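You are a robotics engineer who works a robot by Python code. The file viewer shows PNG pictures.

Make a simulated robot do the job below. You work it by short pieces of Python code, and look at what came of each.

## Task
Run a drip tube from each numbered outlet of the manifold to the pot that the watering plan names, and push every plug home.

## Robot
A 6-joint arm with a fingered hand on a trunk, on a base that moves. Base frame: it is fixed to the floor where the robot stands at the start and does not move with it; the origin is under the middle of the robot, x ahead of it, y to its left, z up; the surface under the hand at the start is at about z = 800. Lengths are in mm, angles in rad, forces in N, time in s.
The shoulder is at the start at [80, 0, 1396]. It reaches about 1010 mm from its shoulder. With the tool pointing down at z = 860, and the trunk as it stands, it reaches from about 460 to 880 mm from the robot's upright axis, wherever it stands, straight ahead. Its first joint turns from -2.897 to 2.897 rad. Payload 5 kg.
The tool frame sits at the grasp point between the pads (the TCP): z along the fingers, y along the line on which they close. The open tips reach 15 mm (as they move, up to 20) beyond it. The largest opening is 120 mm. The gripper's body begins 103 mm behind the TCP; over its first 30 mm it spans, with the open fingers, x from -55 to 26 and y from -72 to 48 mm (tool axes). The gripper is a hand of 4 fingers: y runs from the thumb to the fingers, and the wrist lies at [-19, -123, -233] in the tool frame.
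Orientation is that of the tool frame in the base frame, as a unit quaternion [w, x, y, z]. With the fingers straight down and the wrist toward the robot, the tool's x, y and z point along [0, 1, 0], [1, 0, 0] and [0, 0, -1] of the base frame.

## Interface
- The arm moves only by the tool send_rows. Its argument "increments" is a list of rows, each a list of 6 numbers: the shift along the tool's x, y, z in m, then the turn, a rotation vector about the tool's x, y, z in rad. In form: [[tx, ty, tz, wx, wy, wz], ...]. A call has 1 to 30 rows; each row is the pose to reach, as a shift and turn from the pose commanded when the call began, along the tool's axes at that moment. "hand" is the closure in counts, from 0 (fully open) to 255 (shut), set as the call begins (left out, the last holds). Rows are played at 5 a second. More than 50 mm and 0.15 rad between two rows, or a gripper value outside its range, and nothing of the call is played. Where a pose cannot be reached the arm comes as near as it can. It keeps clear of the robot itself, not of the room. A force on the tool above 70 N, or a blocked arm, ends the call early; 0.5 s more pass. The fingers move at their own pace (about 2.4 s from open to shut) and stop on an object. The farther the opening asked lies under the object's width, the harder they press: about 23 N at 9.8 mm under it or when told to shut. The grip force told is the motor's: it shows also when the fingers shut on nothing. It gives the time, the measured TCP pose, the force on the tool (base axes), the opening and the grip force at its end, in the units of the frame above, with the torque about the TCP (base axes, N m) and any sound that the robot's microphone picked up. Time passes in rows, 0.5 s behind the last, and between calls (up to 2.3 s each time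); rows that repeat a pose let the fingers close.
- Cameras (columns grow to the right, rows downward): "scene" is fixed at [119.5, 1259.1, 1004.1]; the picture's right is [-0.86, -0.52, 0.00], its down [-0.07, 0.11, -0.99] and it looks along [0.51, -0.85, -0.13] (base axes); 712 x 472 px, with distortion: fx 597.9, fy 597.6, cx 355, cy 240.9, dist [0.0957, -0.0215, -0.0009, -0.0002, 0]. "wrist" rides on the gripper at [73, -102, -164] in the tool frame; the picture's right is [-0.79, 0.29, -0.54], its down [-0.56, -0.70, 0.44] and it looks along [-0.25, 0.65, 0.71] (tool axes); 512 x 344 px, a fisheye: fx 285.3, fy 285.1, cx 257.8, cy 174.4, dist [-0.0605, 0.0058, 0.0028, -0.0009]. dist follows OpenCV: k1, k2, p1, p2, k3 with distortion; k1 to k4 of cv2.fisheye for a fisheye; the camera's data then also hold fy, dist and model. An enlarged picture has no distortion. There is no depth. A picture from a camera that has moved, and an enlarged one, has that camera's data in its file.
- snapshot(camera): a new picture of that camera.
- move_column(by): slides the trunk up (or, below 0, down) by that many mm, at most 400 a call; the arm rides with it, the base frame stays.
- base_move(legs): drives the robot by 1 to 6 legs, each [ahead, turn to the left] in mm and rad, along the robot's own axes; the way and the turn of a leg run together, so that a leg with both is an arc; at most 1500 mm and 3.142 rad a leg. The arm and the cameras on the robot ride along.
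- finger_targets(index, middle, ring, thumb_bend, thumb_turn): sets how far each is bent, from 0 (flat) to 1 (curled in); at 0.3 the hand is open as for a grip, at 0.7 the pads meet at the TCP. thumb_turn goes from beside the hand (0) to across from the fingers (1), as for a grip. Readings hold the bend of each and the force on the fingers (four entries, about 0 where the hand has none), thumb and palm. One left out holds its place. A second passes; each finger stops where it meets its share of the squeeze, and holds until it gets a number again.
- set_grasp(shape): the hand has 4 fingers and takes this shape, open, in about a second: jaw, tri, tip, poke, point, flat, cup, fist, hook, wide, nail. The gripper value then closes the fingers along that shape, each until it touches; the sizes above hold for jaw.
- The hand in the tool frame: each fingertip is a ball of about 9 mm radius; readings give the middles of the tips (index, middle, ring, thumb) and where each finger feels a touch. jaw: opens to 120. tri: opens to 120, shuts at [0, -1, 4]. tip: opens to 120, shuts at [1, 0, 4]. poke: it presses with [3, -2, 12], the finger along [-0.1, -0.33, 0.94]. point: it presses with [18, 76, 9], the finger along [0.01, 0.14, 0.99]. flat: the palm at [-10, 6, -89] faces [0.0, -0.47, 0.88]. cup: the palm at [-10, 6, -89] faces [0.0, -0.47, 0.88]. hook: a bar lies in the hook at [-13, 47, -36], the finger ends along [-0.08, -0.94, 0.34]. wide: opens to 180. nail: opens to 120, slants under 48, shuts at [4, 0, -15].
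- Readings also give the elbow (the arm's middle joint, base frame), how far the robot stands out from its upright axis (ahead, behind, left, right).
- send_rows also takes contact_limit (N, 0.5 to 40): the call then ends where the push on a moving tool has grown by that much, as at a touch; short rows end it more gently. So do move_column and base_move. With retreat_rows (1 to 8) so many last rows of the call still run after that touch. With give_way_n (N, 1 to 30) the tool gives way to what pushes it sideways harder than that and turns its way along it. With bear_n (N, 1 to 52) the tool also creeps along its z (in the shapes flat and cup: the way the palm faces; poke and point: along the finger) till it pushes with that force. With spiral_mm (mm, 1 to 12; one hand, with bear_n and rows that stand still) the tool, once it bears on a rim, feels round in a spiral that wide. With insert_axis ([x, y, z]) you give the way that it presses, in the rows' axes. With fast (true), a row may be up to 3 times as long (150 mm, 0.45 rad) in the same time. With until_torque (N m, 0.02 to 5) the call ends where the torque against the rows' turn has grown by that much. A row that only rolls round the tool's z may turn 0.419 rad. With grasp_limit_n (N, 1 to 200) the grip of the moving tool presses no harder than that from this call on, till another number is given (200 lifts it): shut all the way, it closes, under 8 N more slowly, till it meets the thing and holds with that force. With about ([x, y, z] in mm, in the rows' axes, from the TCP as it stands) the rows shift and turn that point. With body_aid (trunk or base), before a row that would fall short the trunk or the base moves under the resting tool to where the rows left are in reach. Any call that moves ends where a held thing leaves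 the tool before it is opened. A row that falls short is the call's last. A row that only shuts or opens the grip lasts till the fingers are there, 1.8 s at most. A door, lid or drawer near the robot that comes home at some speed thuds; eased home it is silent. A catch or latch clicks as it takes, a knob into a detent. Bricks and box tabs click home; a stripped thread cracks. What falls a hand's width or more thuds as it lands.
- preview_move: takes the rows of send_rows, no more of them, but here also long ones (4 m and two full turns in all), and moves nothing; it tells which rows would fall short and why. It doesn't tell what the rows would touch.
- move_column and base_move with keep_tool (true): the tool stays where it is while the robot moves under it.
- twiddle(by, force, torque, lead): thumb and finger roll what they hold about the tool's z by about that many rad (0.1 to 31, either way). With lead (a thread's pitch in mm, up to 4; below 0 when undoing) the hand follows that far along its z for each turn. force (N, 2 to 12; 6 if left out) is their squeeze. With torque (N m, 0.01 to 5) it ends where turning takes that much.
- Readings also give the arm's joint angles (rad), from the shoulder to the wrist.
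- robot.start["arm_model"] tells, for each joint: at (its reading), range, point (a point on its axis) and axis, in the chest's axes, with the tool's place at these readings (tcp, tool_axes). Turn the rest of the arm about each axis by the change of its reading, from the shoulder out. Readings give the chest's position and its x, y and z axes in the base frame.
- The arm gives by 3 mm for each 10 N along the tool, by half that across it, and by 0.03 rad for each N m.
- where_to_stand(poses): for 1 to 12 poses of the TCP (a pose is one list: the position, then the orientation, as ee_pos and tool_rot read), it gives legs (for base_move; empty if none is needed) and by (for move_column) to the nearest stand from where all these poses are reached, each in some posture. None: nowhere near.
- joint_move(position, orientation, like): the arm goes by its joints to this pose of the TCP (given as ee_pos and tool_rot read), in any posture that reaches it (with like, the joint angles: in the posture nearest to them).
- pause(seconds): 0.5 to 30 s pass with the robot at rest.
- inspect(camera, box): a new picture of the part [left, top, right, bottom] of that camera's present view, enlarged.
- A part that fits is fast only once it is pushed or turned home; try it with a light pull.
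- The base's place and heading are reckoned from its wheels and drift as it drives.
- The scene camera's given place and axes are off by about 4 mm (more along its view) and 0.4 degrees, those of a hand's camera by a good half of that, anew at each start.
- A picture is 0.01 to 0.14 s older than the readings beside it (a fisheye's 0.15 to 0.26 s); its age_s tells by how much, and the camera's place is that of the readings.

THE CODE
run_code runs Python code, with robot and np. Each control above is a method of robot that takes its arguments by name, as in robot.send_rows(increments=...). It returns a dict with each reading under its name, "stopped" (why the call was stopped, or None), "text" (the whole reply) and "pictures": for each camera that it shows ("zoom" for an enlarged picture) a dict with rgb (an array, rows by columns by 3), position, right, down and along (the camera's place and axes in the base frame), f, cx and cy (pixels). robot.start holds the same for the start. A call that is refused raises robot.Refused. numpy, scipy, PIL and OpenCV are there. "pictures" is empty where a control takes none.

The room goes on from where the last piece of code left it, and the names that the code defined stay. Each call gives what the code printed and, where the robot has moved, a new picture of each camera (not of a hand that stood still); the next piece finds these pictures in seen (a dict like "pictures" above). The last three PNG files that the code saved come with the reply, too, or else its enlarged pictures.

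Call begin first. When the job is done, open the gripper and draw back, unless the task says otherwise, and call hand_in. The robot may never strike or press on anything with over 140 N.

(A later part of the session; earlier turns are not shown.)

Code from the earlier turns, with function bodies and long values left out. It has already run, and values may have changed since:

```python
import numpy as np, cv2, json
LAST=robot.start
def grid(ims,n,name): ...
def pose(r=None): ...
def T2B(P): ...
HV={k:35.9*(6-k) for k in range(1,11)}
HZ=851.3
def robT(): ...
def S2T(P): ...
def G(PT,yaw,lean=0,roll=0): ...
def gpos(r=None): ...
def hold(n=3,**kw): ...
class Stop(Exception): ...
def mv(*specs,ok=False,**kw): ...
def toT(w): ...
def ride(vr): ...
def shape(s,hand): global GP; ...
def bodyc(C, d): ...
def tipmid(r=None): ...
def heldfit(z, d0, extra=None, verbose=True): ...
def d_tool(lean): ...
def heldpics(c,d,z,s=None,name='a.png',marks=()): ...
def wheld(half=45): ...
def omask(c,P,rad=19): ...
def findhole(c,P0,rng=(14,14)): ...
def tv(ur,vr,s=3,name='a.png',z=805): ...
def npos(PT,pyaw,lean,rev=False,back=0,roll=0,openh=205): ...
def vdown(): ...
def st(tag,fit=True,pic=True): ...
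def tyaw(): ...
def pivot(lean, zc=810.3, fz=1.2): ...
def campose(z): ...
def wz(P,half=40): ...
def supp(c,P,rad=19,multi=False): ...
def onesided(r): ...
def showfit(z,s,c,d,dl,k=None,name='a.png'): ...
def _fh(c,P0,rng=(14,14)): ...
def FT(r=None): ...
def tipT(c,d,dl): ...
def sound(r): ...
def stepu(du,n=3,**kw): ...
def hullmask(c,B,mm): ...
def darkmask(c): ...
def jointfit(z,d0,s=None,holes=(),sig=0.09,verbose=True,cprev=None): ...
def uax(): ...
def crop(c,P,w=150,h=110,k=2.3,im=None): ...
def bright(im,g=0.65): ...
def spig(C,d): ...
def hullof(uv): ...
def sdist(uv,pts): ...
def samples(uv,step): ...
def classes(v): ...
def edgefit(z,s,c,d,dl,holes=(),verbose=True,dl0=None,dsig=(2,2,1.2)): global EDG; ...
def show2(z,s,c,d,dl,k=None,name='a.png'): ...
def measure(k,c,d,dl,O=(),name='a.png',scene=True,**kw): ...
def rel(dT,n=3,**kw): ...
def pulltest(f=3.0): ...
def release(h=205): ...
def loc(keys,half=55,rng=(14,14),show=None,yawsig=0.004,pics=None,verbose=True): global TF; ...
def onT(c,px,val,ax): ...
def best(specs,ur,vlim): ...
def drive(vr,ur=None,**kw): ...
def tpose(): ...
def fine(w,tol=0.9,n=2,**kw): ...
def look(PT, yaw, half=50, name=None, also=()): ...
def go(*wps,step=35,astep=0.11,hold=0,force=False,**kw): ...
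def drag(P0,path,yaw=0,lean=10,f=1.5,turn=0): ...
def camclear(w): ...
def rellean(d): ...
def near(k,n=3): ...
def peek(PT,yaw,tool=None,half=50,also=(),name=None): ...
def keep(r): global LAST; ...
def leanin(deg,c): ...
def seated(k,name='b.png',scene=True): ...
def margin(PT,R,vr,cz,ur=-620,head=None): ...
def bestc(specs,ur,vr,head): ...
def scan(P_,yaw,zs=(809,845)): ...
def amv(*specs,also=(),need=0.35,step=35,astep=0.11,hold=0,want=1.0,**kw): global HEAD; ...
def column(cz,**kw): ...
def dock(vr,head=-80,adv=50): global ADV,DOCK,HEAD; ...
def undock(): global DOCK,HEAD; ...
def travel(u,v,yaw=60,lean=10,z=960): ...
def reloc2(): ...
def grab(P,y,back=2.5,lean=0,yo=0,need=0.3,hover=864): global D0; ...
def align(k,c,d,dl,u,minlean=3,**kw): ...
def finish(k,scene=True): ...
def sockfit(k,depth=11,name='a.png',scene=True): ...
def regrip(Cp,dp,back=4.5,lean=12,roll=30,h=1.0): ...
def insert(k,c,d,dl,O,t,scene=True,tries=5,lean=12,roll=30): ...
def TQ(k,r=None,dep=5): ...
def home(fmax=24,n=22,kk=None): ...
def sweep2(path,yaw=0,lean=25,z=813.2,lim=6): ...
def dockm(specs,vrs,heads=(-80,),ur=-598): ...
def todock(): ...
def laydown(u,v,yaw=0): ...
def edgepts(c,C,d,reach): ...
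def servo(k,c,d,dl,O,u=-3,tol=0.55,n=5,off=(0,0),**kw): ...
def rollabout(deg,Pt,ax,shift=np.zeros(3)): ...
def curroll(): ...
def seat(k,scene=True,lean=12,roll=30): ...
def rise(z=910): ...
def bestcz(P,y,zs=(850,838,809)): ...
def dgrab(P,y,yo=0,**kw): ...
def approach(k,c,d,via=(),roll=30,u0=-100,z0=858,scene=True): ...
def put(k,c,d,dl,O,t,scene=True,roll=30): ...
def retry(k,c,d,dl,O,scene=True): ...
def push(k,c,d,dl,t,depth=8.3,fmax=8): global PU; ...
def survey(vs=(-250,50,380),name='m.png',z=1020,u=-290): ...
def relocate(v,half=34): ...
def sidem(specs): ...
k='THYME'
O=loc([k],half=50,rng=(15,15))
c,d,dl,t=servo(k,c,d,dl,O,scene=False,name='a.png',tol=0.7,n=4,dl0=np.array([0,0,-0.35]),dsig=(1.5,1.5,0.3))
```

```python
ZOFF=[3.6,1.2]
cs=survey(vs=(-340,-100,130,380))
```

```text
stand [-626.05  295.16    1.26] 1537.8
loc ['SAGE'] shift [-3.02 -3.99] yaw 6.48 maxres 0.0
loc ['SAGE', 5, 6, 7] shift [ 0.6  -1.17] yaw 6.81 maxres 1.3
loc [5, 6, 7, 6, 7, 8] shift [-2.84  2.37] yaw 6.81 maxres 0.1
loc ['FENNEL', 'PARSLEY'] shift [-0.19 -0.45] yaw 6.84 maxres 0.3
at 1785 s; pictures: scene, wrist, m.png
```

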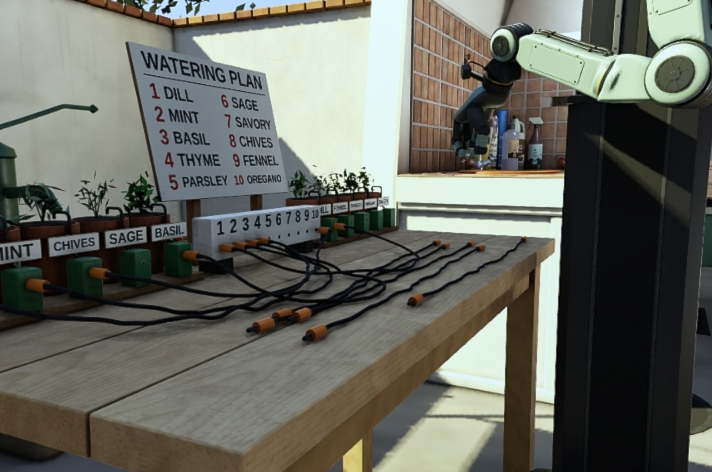

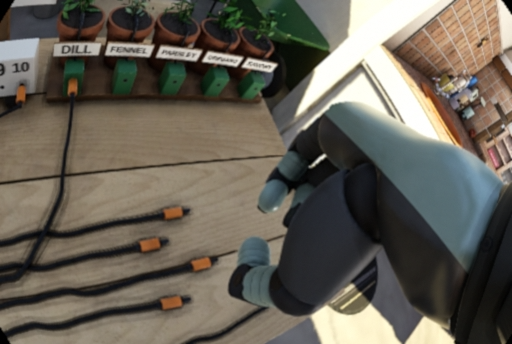

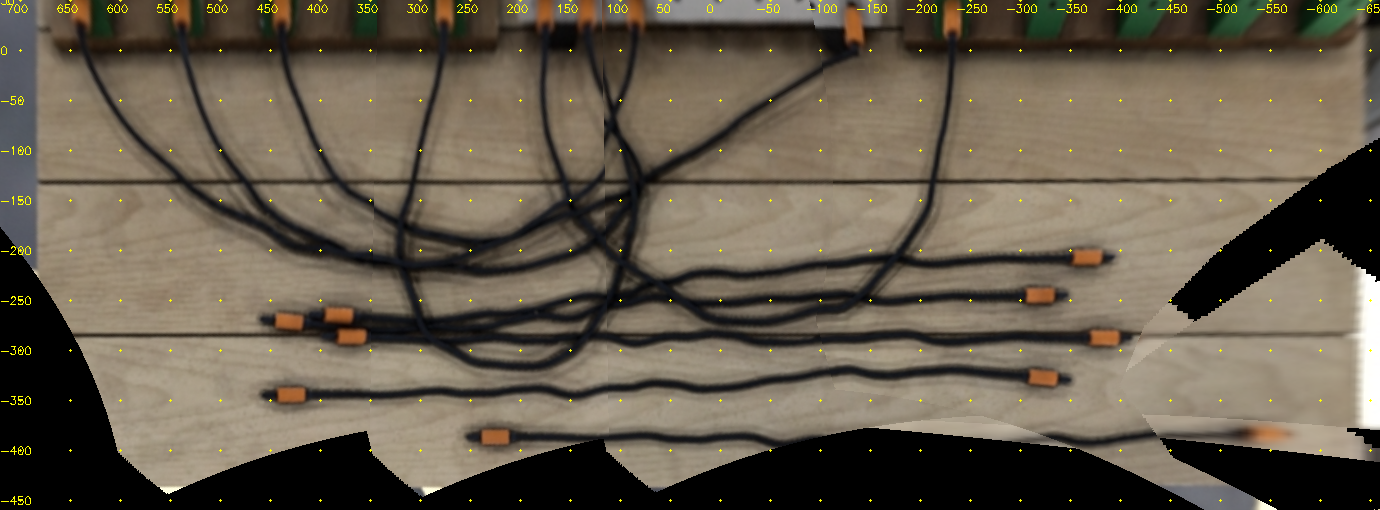

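```python
P,y=peek([-344,429],90,name='b.png');print(P,y)
c,d,y=grab(P,y)
k=5
amv(([-340,415,880],80,4,2),([-290,330,945],55,8,6),([-190,190,960],22,10,12),([-105,70,925],3,8,18),step=22,astep=0.08,need=0.3)
print(FT(),LAST['opening'])
c,d,dl,O,t=approach(k,c,d,via=[([-90,20,885],0,8,20)],roll=20,u0=-85)
```

```text
loc ['SAGE', 5, 6] shift [-2.25  5.39] yaw 7.02 maxres 0.2
loc ['SAGE'] shift [0.42 2.53] yaw 7.02 maxres 0.0
stand [-617.56   25.68    0.21] 1537.1
loc ['SAGE', 5, 6, 7, 8, 9] shift [-0.16  0.84] yaw 7.37 maxres 0.7
plug [-344.08  429.86  807.  ] yaw 90.6 rms 0.21
[-344.08  429.86  807.  ] 90.56273596202391
plug [-342.33  429.75  807.  ] yaw 90.2 rms 0.24
bear [808.7  809.47] [0.09, -0.42, 1.82] [4.4, 0.0, 0.0, 0.1, 0.0, 0.1]
shut 9.6 4.9 [807.93 808.79] [0.06, -0.01, 2.91]
edge: plug-tips [ 0.64 -0.    4.52] ahead 0.4 rel -2.5/-11.0 | yaw 101.4 pitch 2.1 tipT [-350.23  457.06  831.44] dl [0. 0. 0.] n [(72, 43)] cost 7.2
held 4.7 22.4
[ 0.59 -0.88 -0.4 ] 4.9
loc [5, 6] shift [-1.59 -1.34] yaw 7.37 maxres 0.0
edge: plug-tips [1.71 0.09 4.35] ahead 1.7 rel 0.3/-3.8 | yaw 0.8 pitch 8.2 tipT [-53.71  42.62 861.85] dl [ 0.22 -0.26 -0.98] n [(71, 46), (51, 31)] cost 12.6
edge: plug-tips [ 1.61 -0.04  4.48] ahead 1.6 rel 0.5/-3.5 | yaw -0.0 pitch 2.6 tipT [ -9.38  35.9  850.75] dl [ 0.59 -0.04 -1.57] n [(72, 46), (31, 31)] cost 14.9
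tip err [-2.93 -0.41 -0.3 ] dir [-0.3   2.31] open 5.0
at 1828 s; pictures: scene, wrist, b.png, g.png, a.png
```

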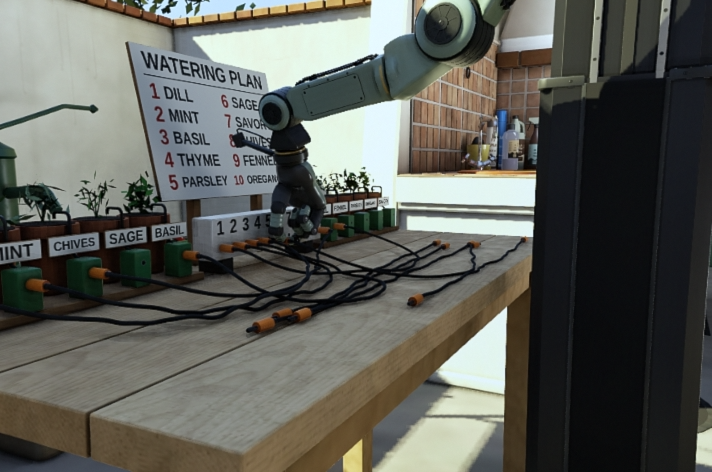

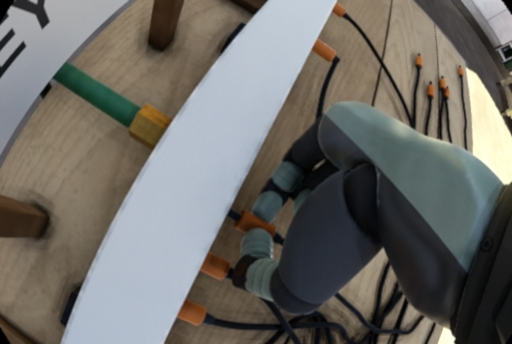

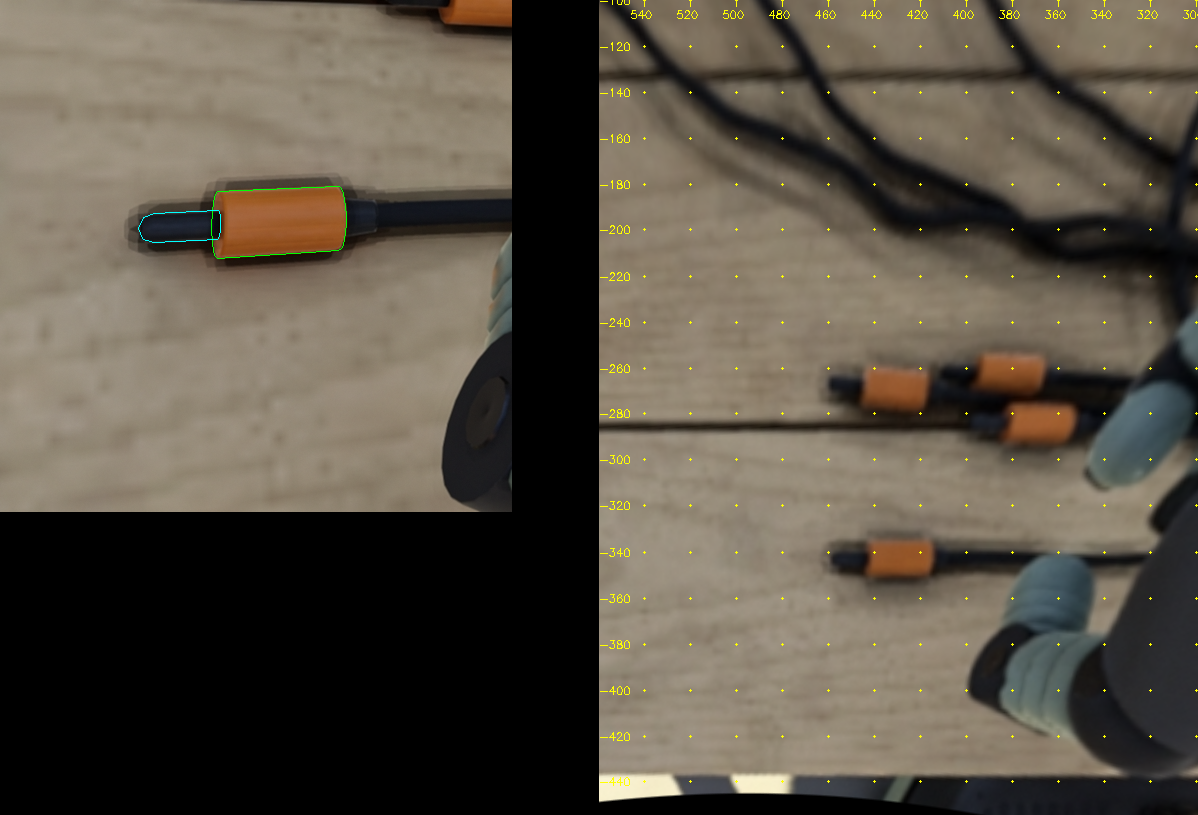

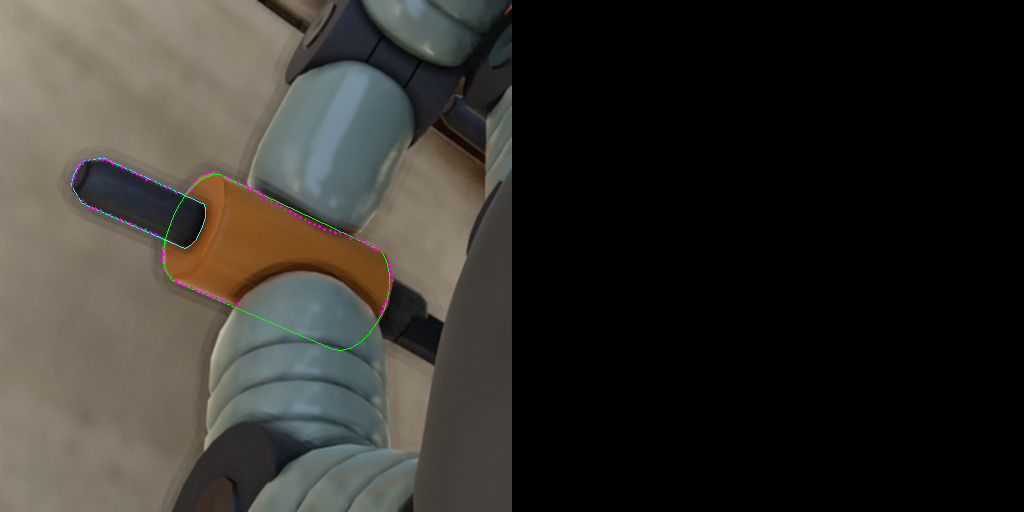

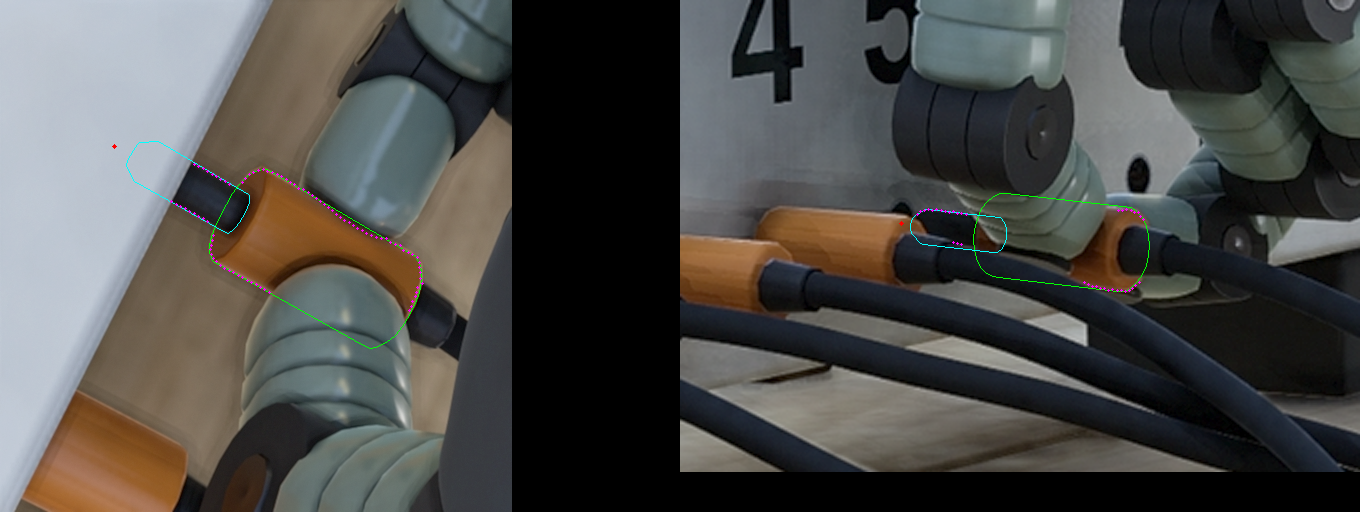

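```python
res=put(k,c,d,dl,O,t)
```

```text
-2.0:0.0(0.2,-0.1) -0.3:0.7(-0.1,-0.1) 1.2:0.2(0.2,-0.3) 4.4:0.1(0.9,0.6) 5.6:1.7(-0.3,0.4) 6.5:4.2(-0.6,0.4) 6.8:4.7(-0.1,1.1) 7.9:6.9(-1.2,1.6) 11.0:7.0(-1.3,1.6) [-7.03 -1.29  1.62]
parked 11.019685481683549
5 depth 10.4 yaw 0.0 pitch 5.9 dl [ 0.55 -1.03 -0.11] [50, 16]
regrip 5.9 22.7 [-1.95 -1.   -0.11]
5.5(-2.8,-1.9|72,-10) 8.3(-3.2,-1.2|14,19) 8.7(-2.6,-0.4|71,-14) 10.4(-2.6,-0.5|53,16) 10.6(-2.5,-1.3|91,-36) 12.6(-3.0,-1.7|-27,-32) 9.3(-2.6,-1.7|34,-7) ['heard: snap']
snap
pull [ 4.4  -3.05 -2.69] []
loc [6, 7, 6, 7, 8] shift [ 0.57 -0.41] yaw 7.34 maxres 0.2
holds True
at 1866 s; pictures: scene, wrist, a.png, b.png
```

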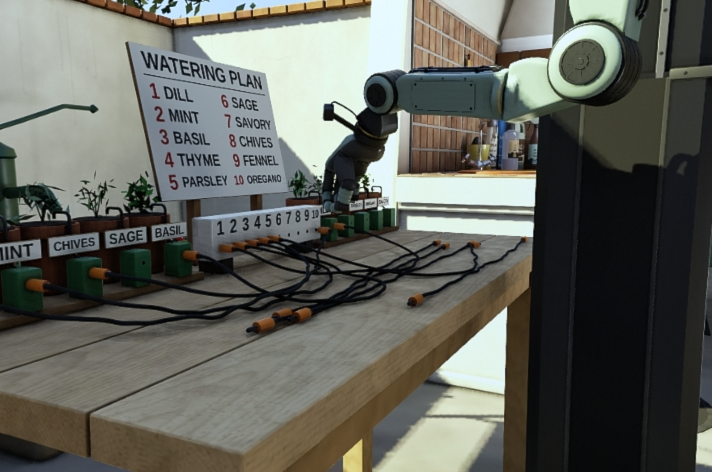

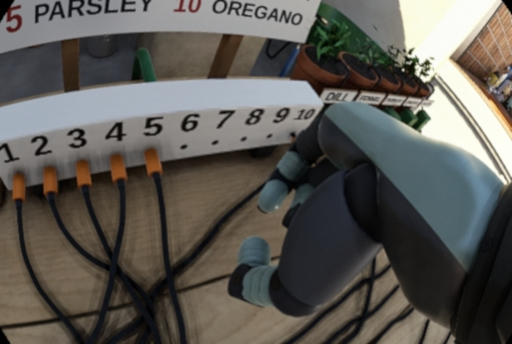

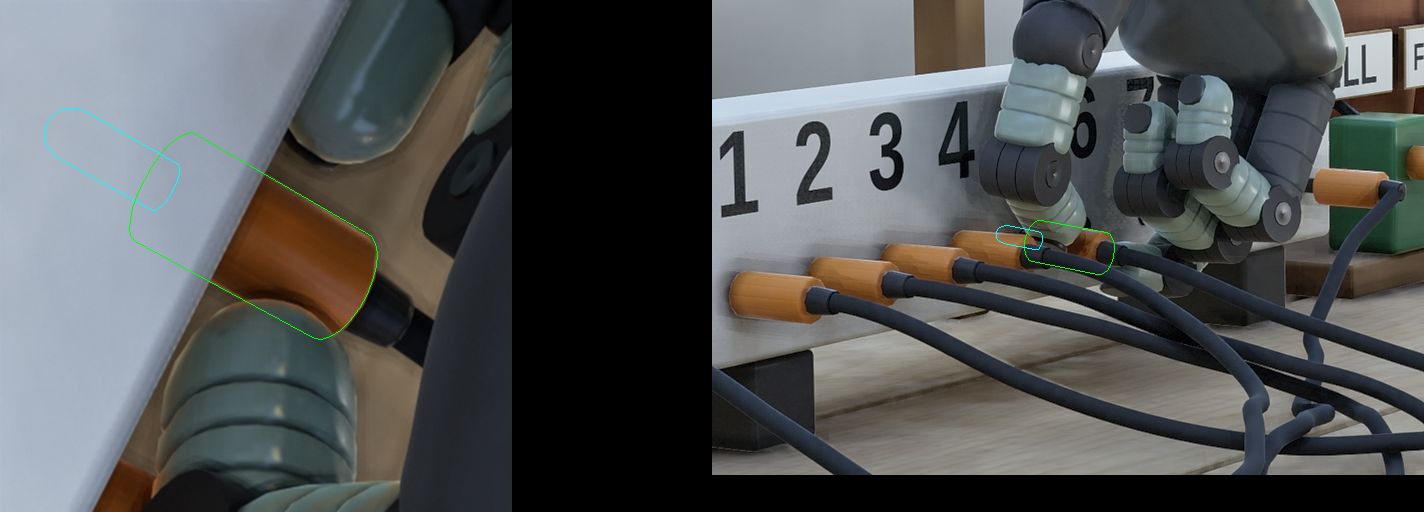

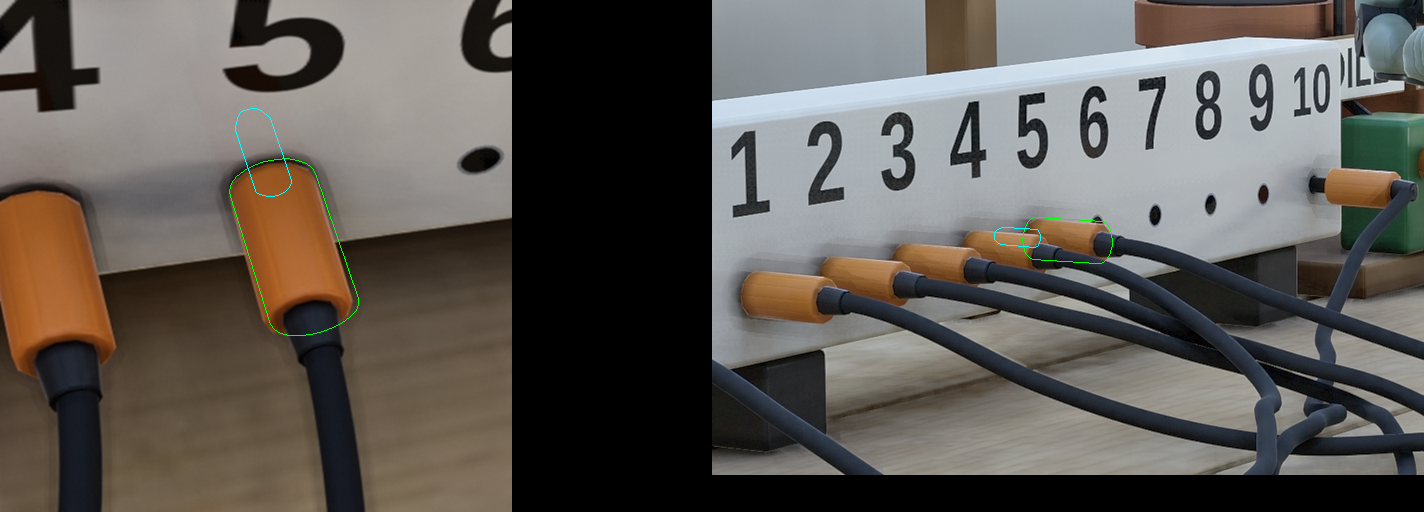

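```python
P,y=peek([-269,430],90,name=None);print(P,y)
sweep2([(P[0]+24,P[1]+11),(P[0]-70,P[1]+5)],lean=15)
travel(-300,340,60,10,930);hold(1);relocate(340,40)
tv((-440,-140),(60,560),s=2.2,name='a.png')
```

```text
loc ['SAGE'] shift [2.86 4.43] yaw 7.34 maxres 0.0
loc ['SAGE'] shift [-0.21 -1.99] yaw 7.34 maxres 0.0
plug [-274.55  431.88  807.  ] yaw 84.5 rms 0.12
[-274.55  431.88  807.  ] 84.5191873804562
sweep from [-250.68  442.18  812.48] [0.13, -0.07, 0.12]
to [-344.71  436.35  812.37] [0.6, 0.1, 0.2] None
Traceback (most recent call last):
  File "code158", line 4, in <module>
    travel(-300,340,60,10,930);hold(1);relocate(340,40)
    ~~~~~~^^^^^^^^^^^^^^^^^^^^
  File "code85", line 53, in travel
    else: _travel(u,v,yaw,lean,z)
          ~~~~~~~^^^^^^^^^^^^^^^^
  File "code85", line 18, in amv
    if i!=(0,0): restand(V[i],C[i])
                 ~~~~~~~^^^^^^^^^^^
  File "code30", line 9, in restand
    if m3<0.1: raise Stop('no way to restand %.2f %.2f %.2f'%(m1,m2,m3))
               ^^^^^^^^^^^^^^^^^^^^^^^^^^^^^^^^^^^^^^^^^^^^^^^^^^^^^^^^^
Stop: no way to restand -1.09 -0.75 -0.91
at 1892 s; pictures: scene, wrist, 2335_zoom.png, 2338_zoom.png, 2339_zoom.png
```

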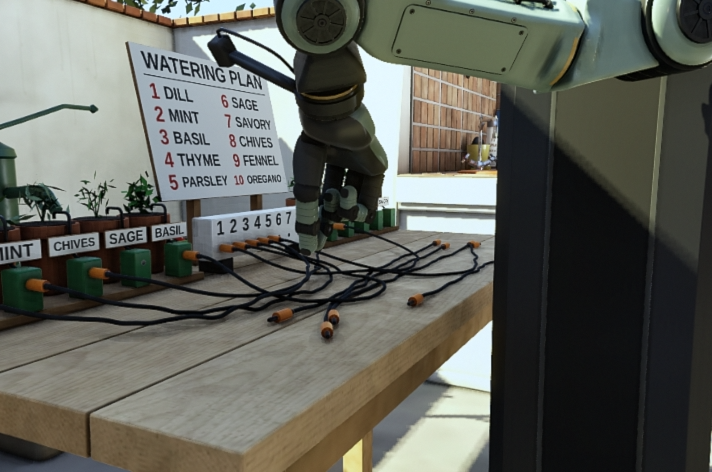

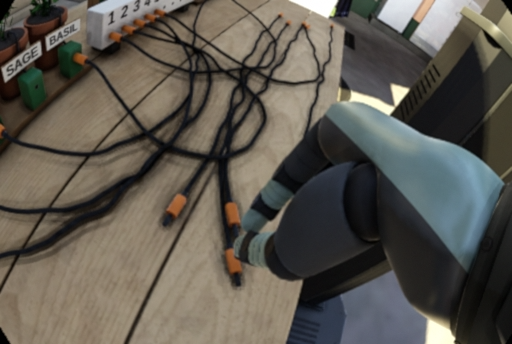

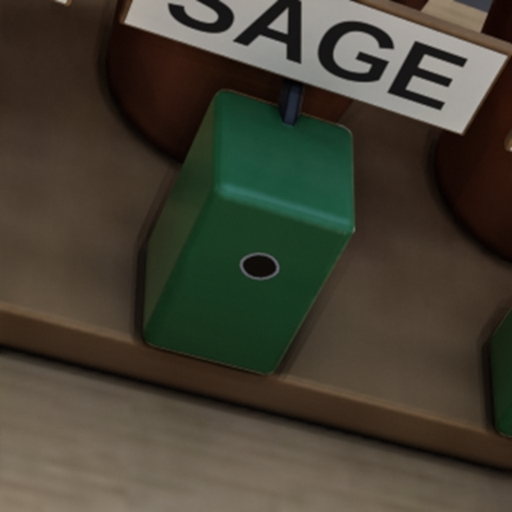

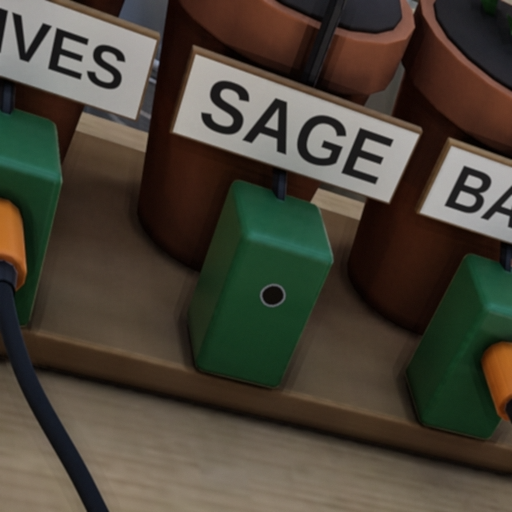

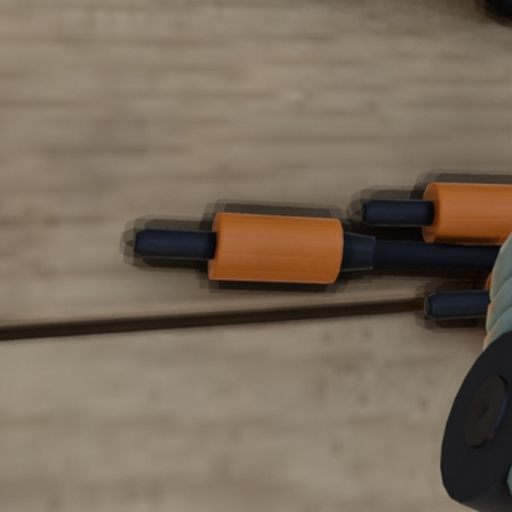

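```python
print(robT(),gpos(),LAST['chest position'],LAST['joint angles'],tyaw())
Pq,Rq=toT(pose());u0,v0,h0=robT();c0=LAST['chest position'][2]
print(margin(Pq,Rq,np.array([v0]),np.array([c0]),u0))
V,C=np.meshgrid(np.arange(100,300,40.),np.arange(1400,1561,40.))
print(margin(Pq,Rq,V,C,u0).round(1));print(margin(*toT(G([-300,340,930],60,10)),V,C,u0).round(1))
```

```text
[-623.01  291.14   -0.23] [-343.21  434.94  909.95] [214.0, 559.9, 1536.7] [0.812, -0.271, 0.0, 1.953, -0.665, -1.929, 2.251] -0.06099047412038292
[0.64]
[[-4.2 -4.  -3.8 -3.4 -2.9]
 [-3.3 -3.2 -2.9 -2.5 -2. ]
 [-2.4 -2.3 -2.  -1.6 -1.1]
 [-1.5 -1.4 -1.1 -0.7 -0.1]
 [-0.5 -0.4 -0.1  0.2  0.8]]
[[ 1.1  0.7  0.4  0.3  0.2]
 [ 0.7  0.3  0.5  0.9  0.9]
 [ 0.3 -0.1  0.2  1.2  1.5]
 [ 0.  -0.2  0.1  1.1  2.3]
 [-0.1 -0.3  0.1  1.1  2.6]]
at 1892 s; pictures: none, as the robot has not moved
```

```python
_amv0=amv
def amv(*specs,**kw):
    try: return _amv0(*specs,**kw)
    except Stop as e:
        if 'no way to restand' not in str(e) or len(specs)>1: raise
        print('fallback');kw['need']=0.0;return _amv0(*specs,**kw)
travel(-300,340,60,10,930);hold(1);relocate(340,40)
tv((-440,-140),(60,560),s=2.2,name='a.png')
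```

```text
fallback
Traceback (most recent call last):
  File "code85", line 53, in travel
    else: _travel(u,v,yaw,lean,z)
          ~~~~~~~^^^^^^^^^^^^^^^^
  File "code160", line 7, in amv
    print('fallback');kw['need']=0.0;return _amv0(*specs,**kw)
                                            ~~~~~^^^^^^^^^^^^^
  File "code85", line 18, in amv
    if i!=(0,0): restand(V[i],C[i])
                 ~~~~~~~^^^^^^^^^^^
  File "code30", line 9, in restand
    if m3<0.1: raise Stop('no way to restand %.2f %.2f %.2f'%(m1,m2,m3))
               ^^^^^^^^^^^^^^^^^^^^^^^^^^^^^^^^^^^^^^^^^^^^^^^^^^^^^^^^^
Stop: no way to restand -1.09 -0.75 -0.91
at 1892 s; pictures: none, as the robot has not moved
```

```python
amv=_amv0
mv(([-250,440,895],5,15),([-230,420,905],55,10))
travel(-290,340,60,10,930);hold(1);relocate(340,40)
tv((-440,-140),(60,560),s=2.2,name='a.png')
```

```text
loc ['SAGE'] shift [-2.73  2.99] yaw 7.34 maxres 0.0
at 1896 s; pictures: scene, wrist, a.png
```

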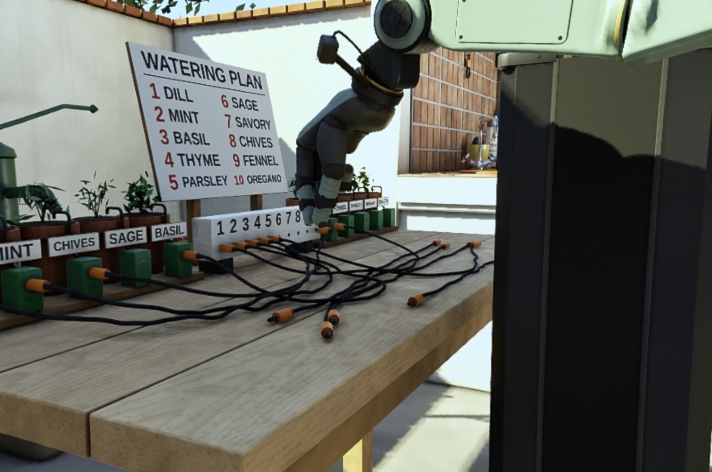

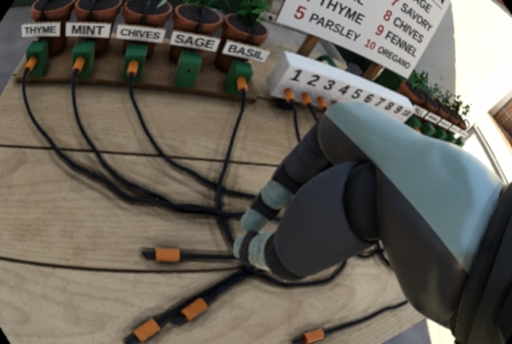

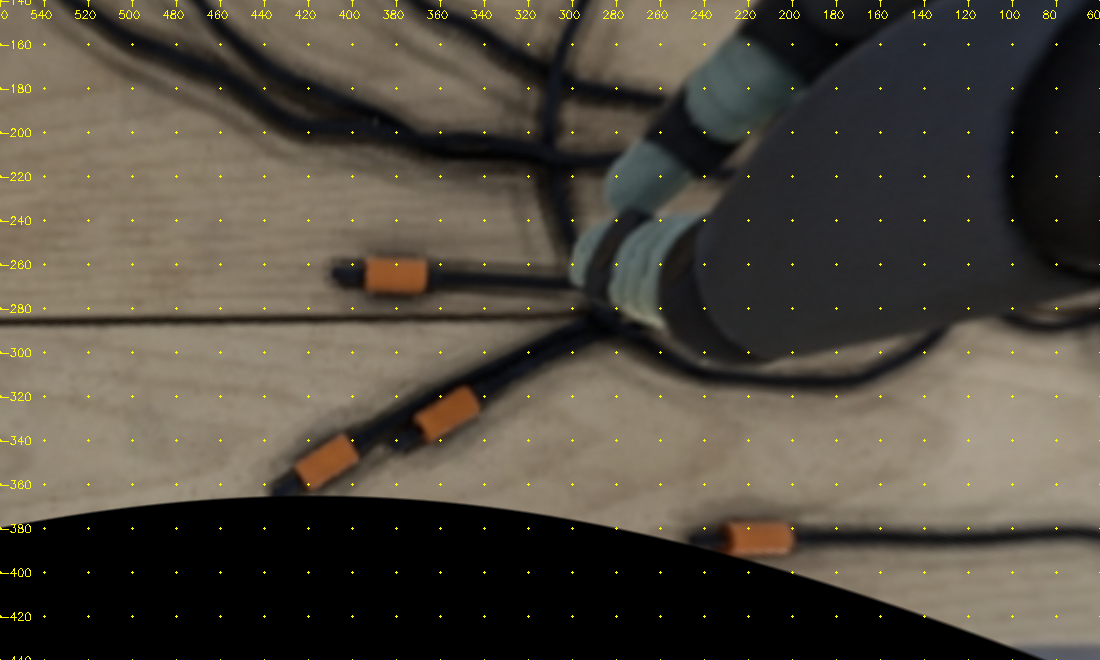

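```python
c,d,y=grab([-265,380],88)
k='SAGE'
amv(([-258,420,848],88,2,0),([-235,530,870],84,3,0),([-205,642,885],80,4,0),step=15,astep=0.08,need=0.3,hold=2)
print(FT(),LAST['opening'])
amv(([-135,600,915],40,6,6),([-100,480,920],10,8,14),([-95,320,900],0,8,20),step=22,astep=0.08,need=0.3)
c,d,dl,O,t=approach(k,c,d,via=[],roll=24,u0=-90)
```

```text
plug [-265.21  379.25  807.  ] yaw 87.0 rms 0.18
bear [809.41 811.31] [0.03, -0.06, 1.82] [4.2, 0.0, 0.0, 0.0, 0.1, 0.1]
shut 9.0 5.5 [808.17 810.95] [0.25, -0.79, 2.93]
edge: plug-tips [0.52 0.96 4.1 ] ahead 0.3 rel -1.8/-6.6 | yaw 93.5 pitch 1.9 tipT [-268.88  409.43  832.75] dl [0. 0. 0.] n [(70, 44)] cost 7.0
held 5.5 22.8
[ 0.08  0.21 -0.26] 5.3
loc ['SAGE'] shift [ 2.45 -1.9 ] yaw 7.34 maxres 0.0
edge: plug-tips [0.86 0.21 3.85] ahead 0.9 rel -0.0/0.1 | yaw -3.7 pitch 7.4 tipT [-59.94 359.65 863.07] dl [ 0.26 -0.15 -1.15] n [(72, 46), (54, 16)] cost 10.6
edge: plug-tips [ 0.9  -0.34  3.58] ahead 0.9 rel 0.7/-0.4 | yaw 0.6 pitch 2.7 tipT [-10.09 355.27 852.38] dl [ 0.06 -0.35 -1.34] n [(72, 46), (56, 20)] cost 15.2
tip err [-2.29 -0.    0.19] dir [1.06 3.86] open 5.7
at 1931 s; pictures: scene, wrist, g.png, a.png
```

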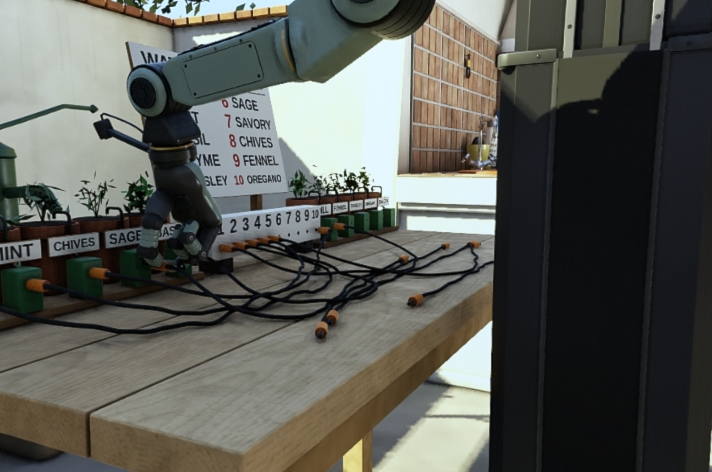

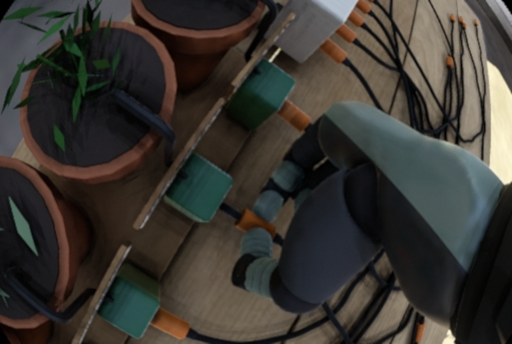

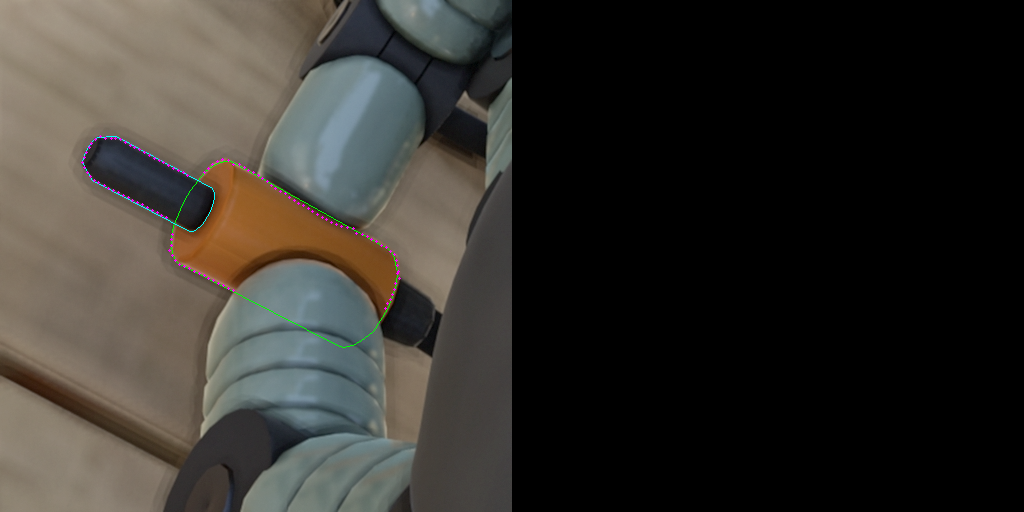

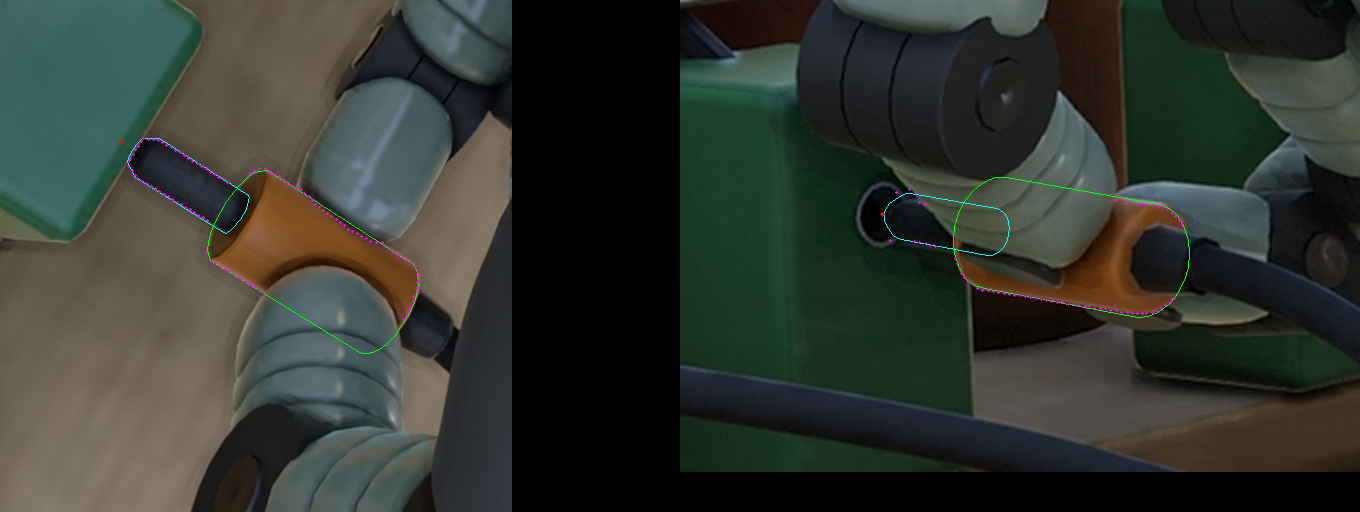

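```python
c,d,dl,t=retry(k,c,d,dl,O)
res=put(k,c,d,dl,O,t)
```

```text
edge: plug-tips [ 0.9  -0.05  4.02] ahead 0.9 rel -0.2/-1.2 | yaw 1.1 pitch 3.8 tipT [ -2.32 354.46 851.44] dl [-0.33 -0.58 -0.33] n [(65, 46), (61, 10)] cost 13.2
tip err [-2.26 -0.02  0.16] dir [1.1  3.84] open 5.7
-0.5:-0.4(0.1,-0.1) 2.1:-0.0(0.4,-0.1) 3.5:0.0(-0.6,-0.5) 5.0:1.5(-1.7,-0.8) 5.6:3.0(-1.8,0.2) 6.0:5.4(-2.6,0.7) 6.6:7.6(-2.7,0.4) 7.6:9.5(-2.7,0.6) 7.6:9.4(-2.3,0.4) 7.4:7.8(-2.5,0.3) 9.2:7.5(-2.1,1.3) [-7.52 -2.12  1.28]
parked 9.200251476184434
SAGE depth 10.1 yaw -0.5 pitch 3.8 dl [-0.42 -0.51  0.35] [78, 53]
regrip 6.9 23.2 [-0.24 -0.74 -0.09]
3.7(-1.8,0.2|29,-4) 6.2(-1.3,0.3|63,-14) 6.6(-1.5,-0.4|49,7) 8.7(-2.0,-0.6|17,26) 10.3(-1.6,0.1|99,-31) 12.0(-1.3,0.2|35,-11) 13.5(-1.5,0.2|64,-25) 9.6(-2.3,-0.2|78,0) ['heard: snap']
snap
pull [ 3.61 -1.63 -3.62] []
no socket in view
holds True
at 1969 s; pictures: scene, wrist, g.png, a.png, b.png
```

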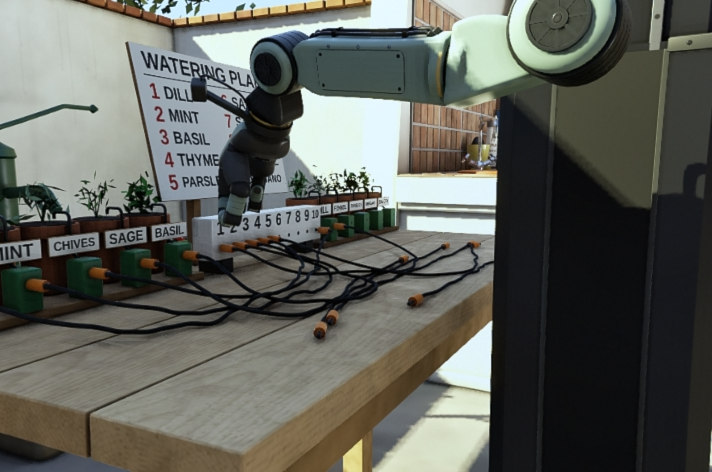

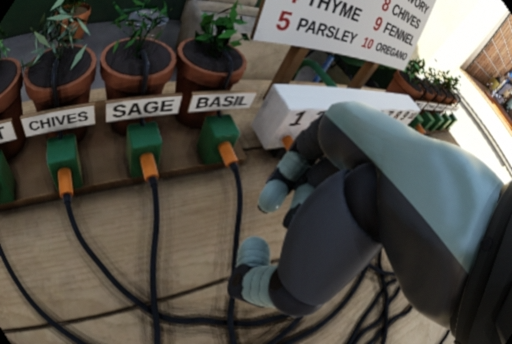

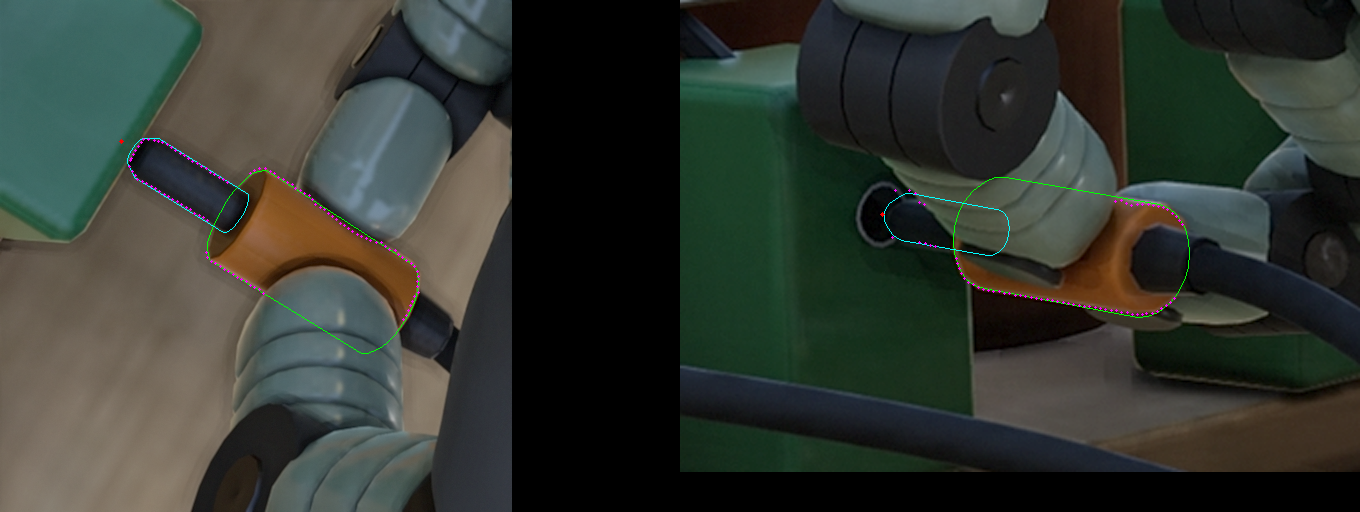

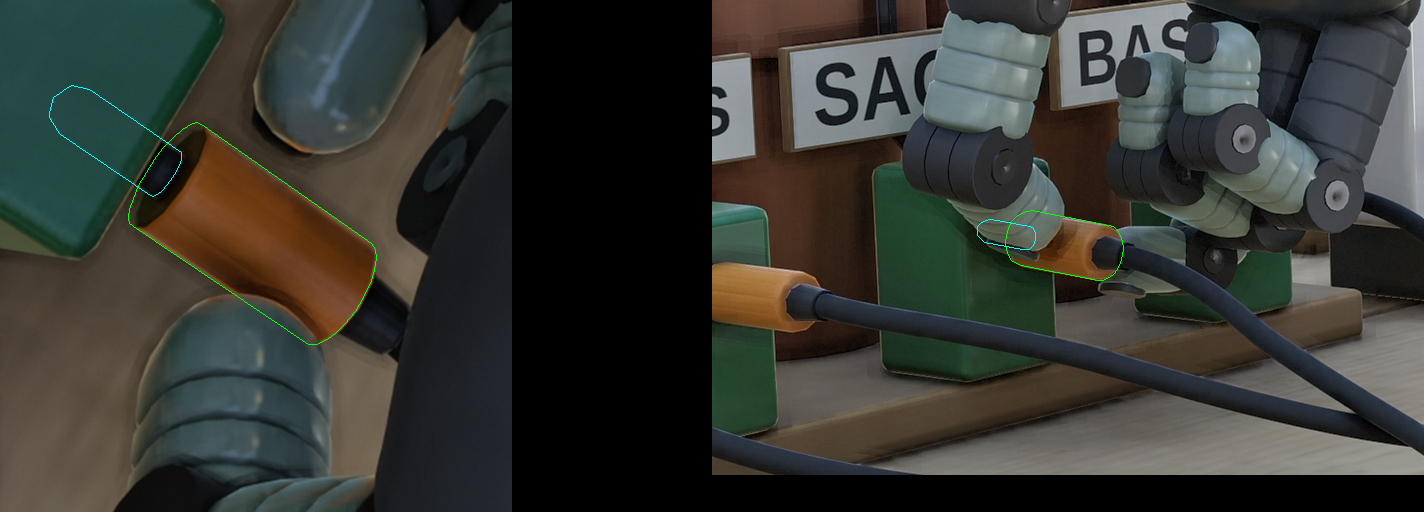

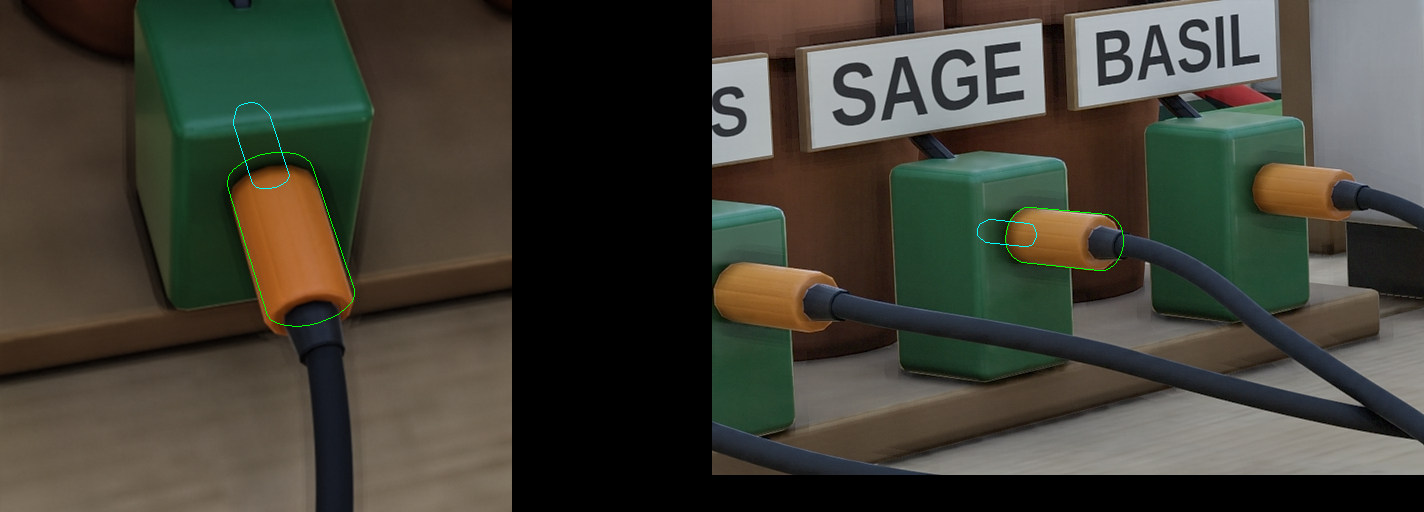

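```python
cs=survey(vs=(-340,-120,110,340))
```

```text
no socket in view
loc [6, 7] shift [-3.33 -3.71] yaw 7.34 maxres 0.0
loc [6, 7, 8, 6, 7] shift [ 1.16 -0.75] yaw 7.34 maxres 0.2
loc ['FENNEL', 'PARSLEY'] shift [-1.66 -3.05] yaw 7.37 maxres 0.2
at 1979 s; pictures: scene, wrist, m.png
```

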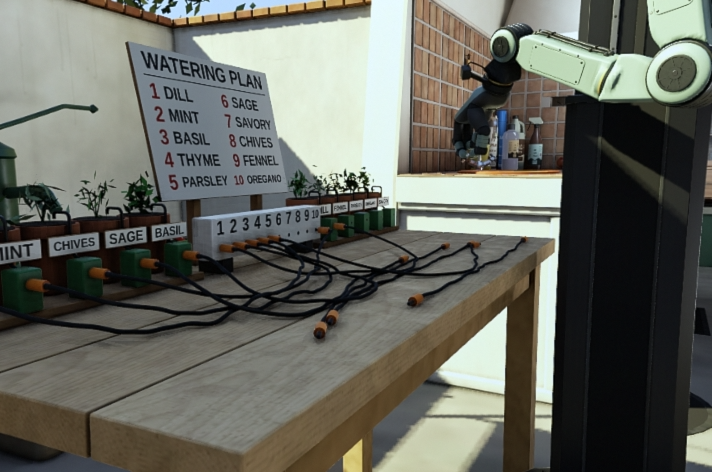

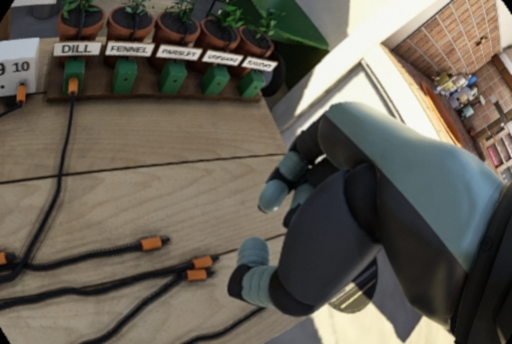

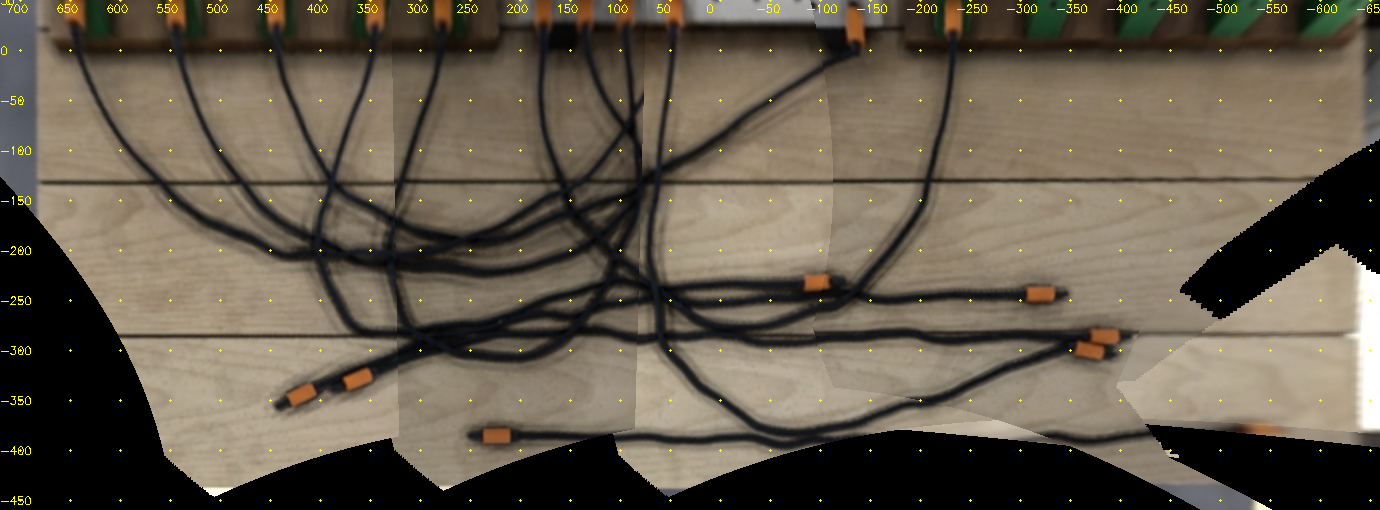

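```python
shape('tip',250)
P,y=peek([-233,-96],-90,name=None);print(P,y)
z=wz(T2B([-240,-50,807]),75)
grid([z['rgb'],tv((-330,-120),(-170,90),s=3.2,name=None)],2,'a.png')
```

```text
loc [6, 7, 8, 6, 7] shift [0.39 2.69] yaw 7.36 maxres 0.1
plug [-232.32  -97.53  807.  ] yaw -86.5 rms 0.23
[-232.32  -97.53  807.  ] -86.54990207037383
at 1988 s; pictures: scene, wrist, a.png
```

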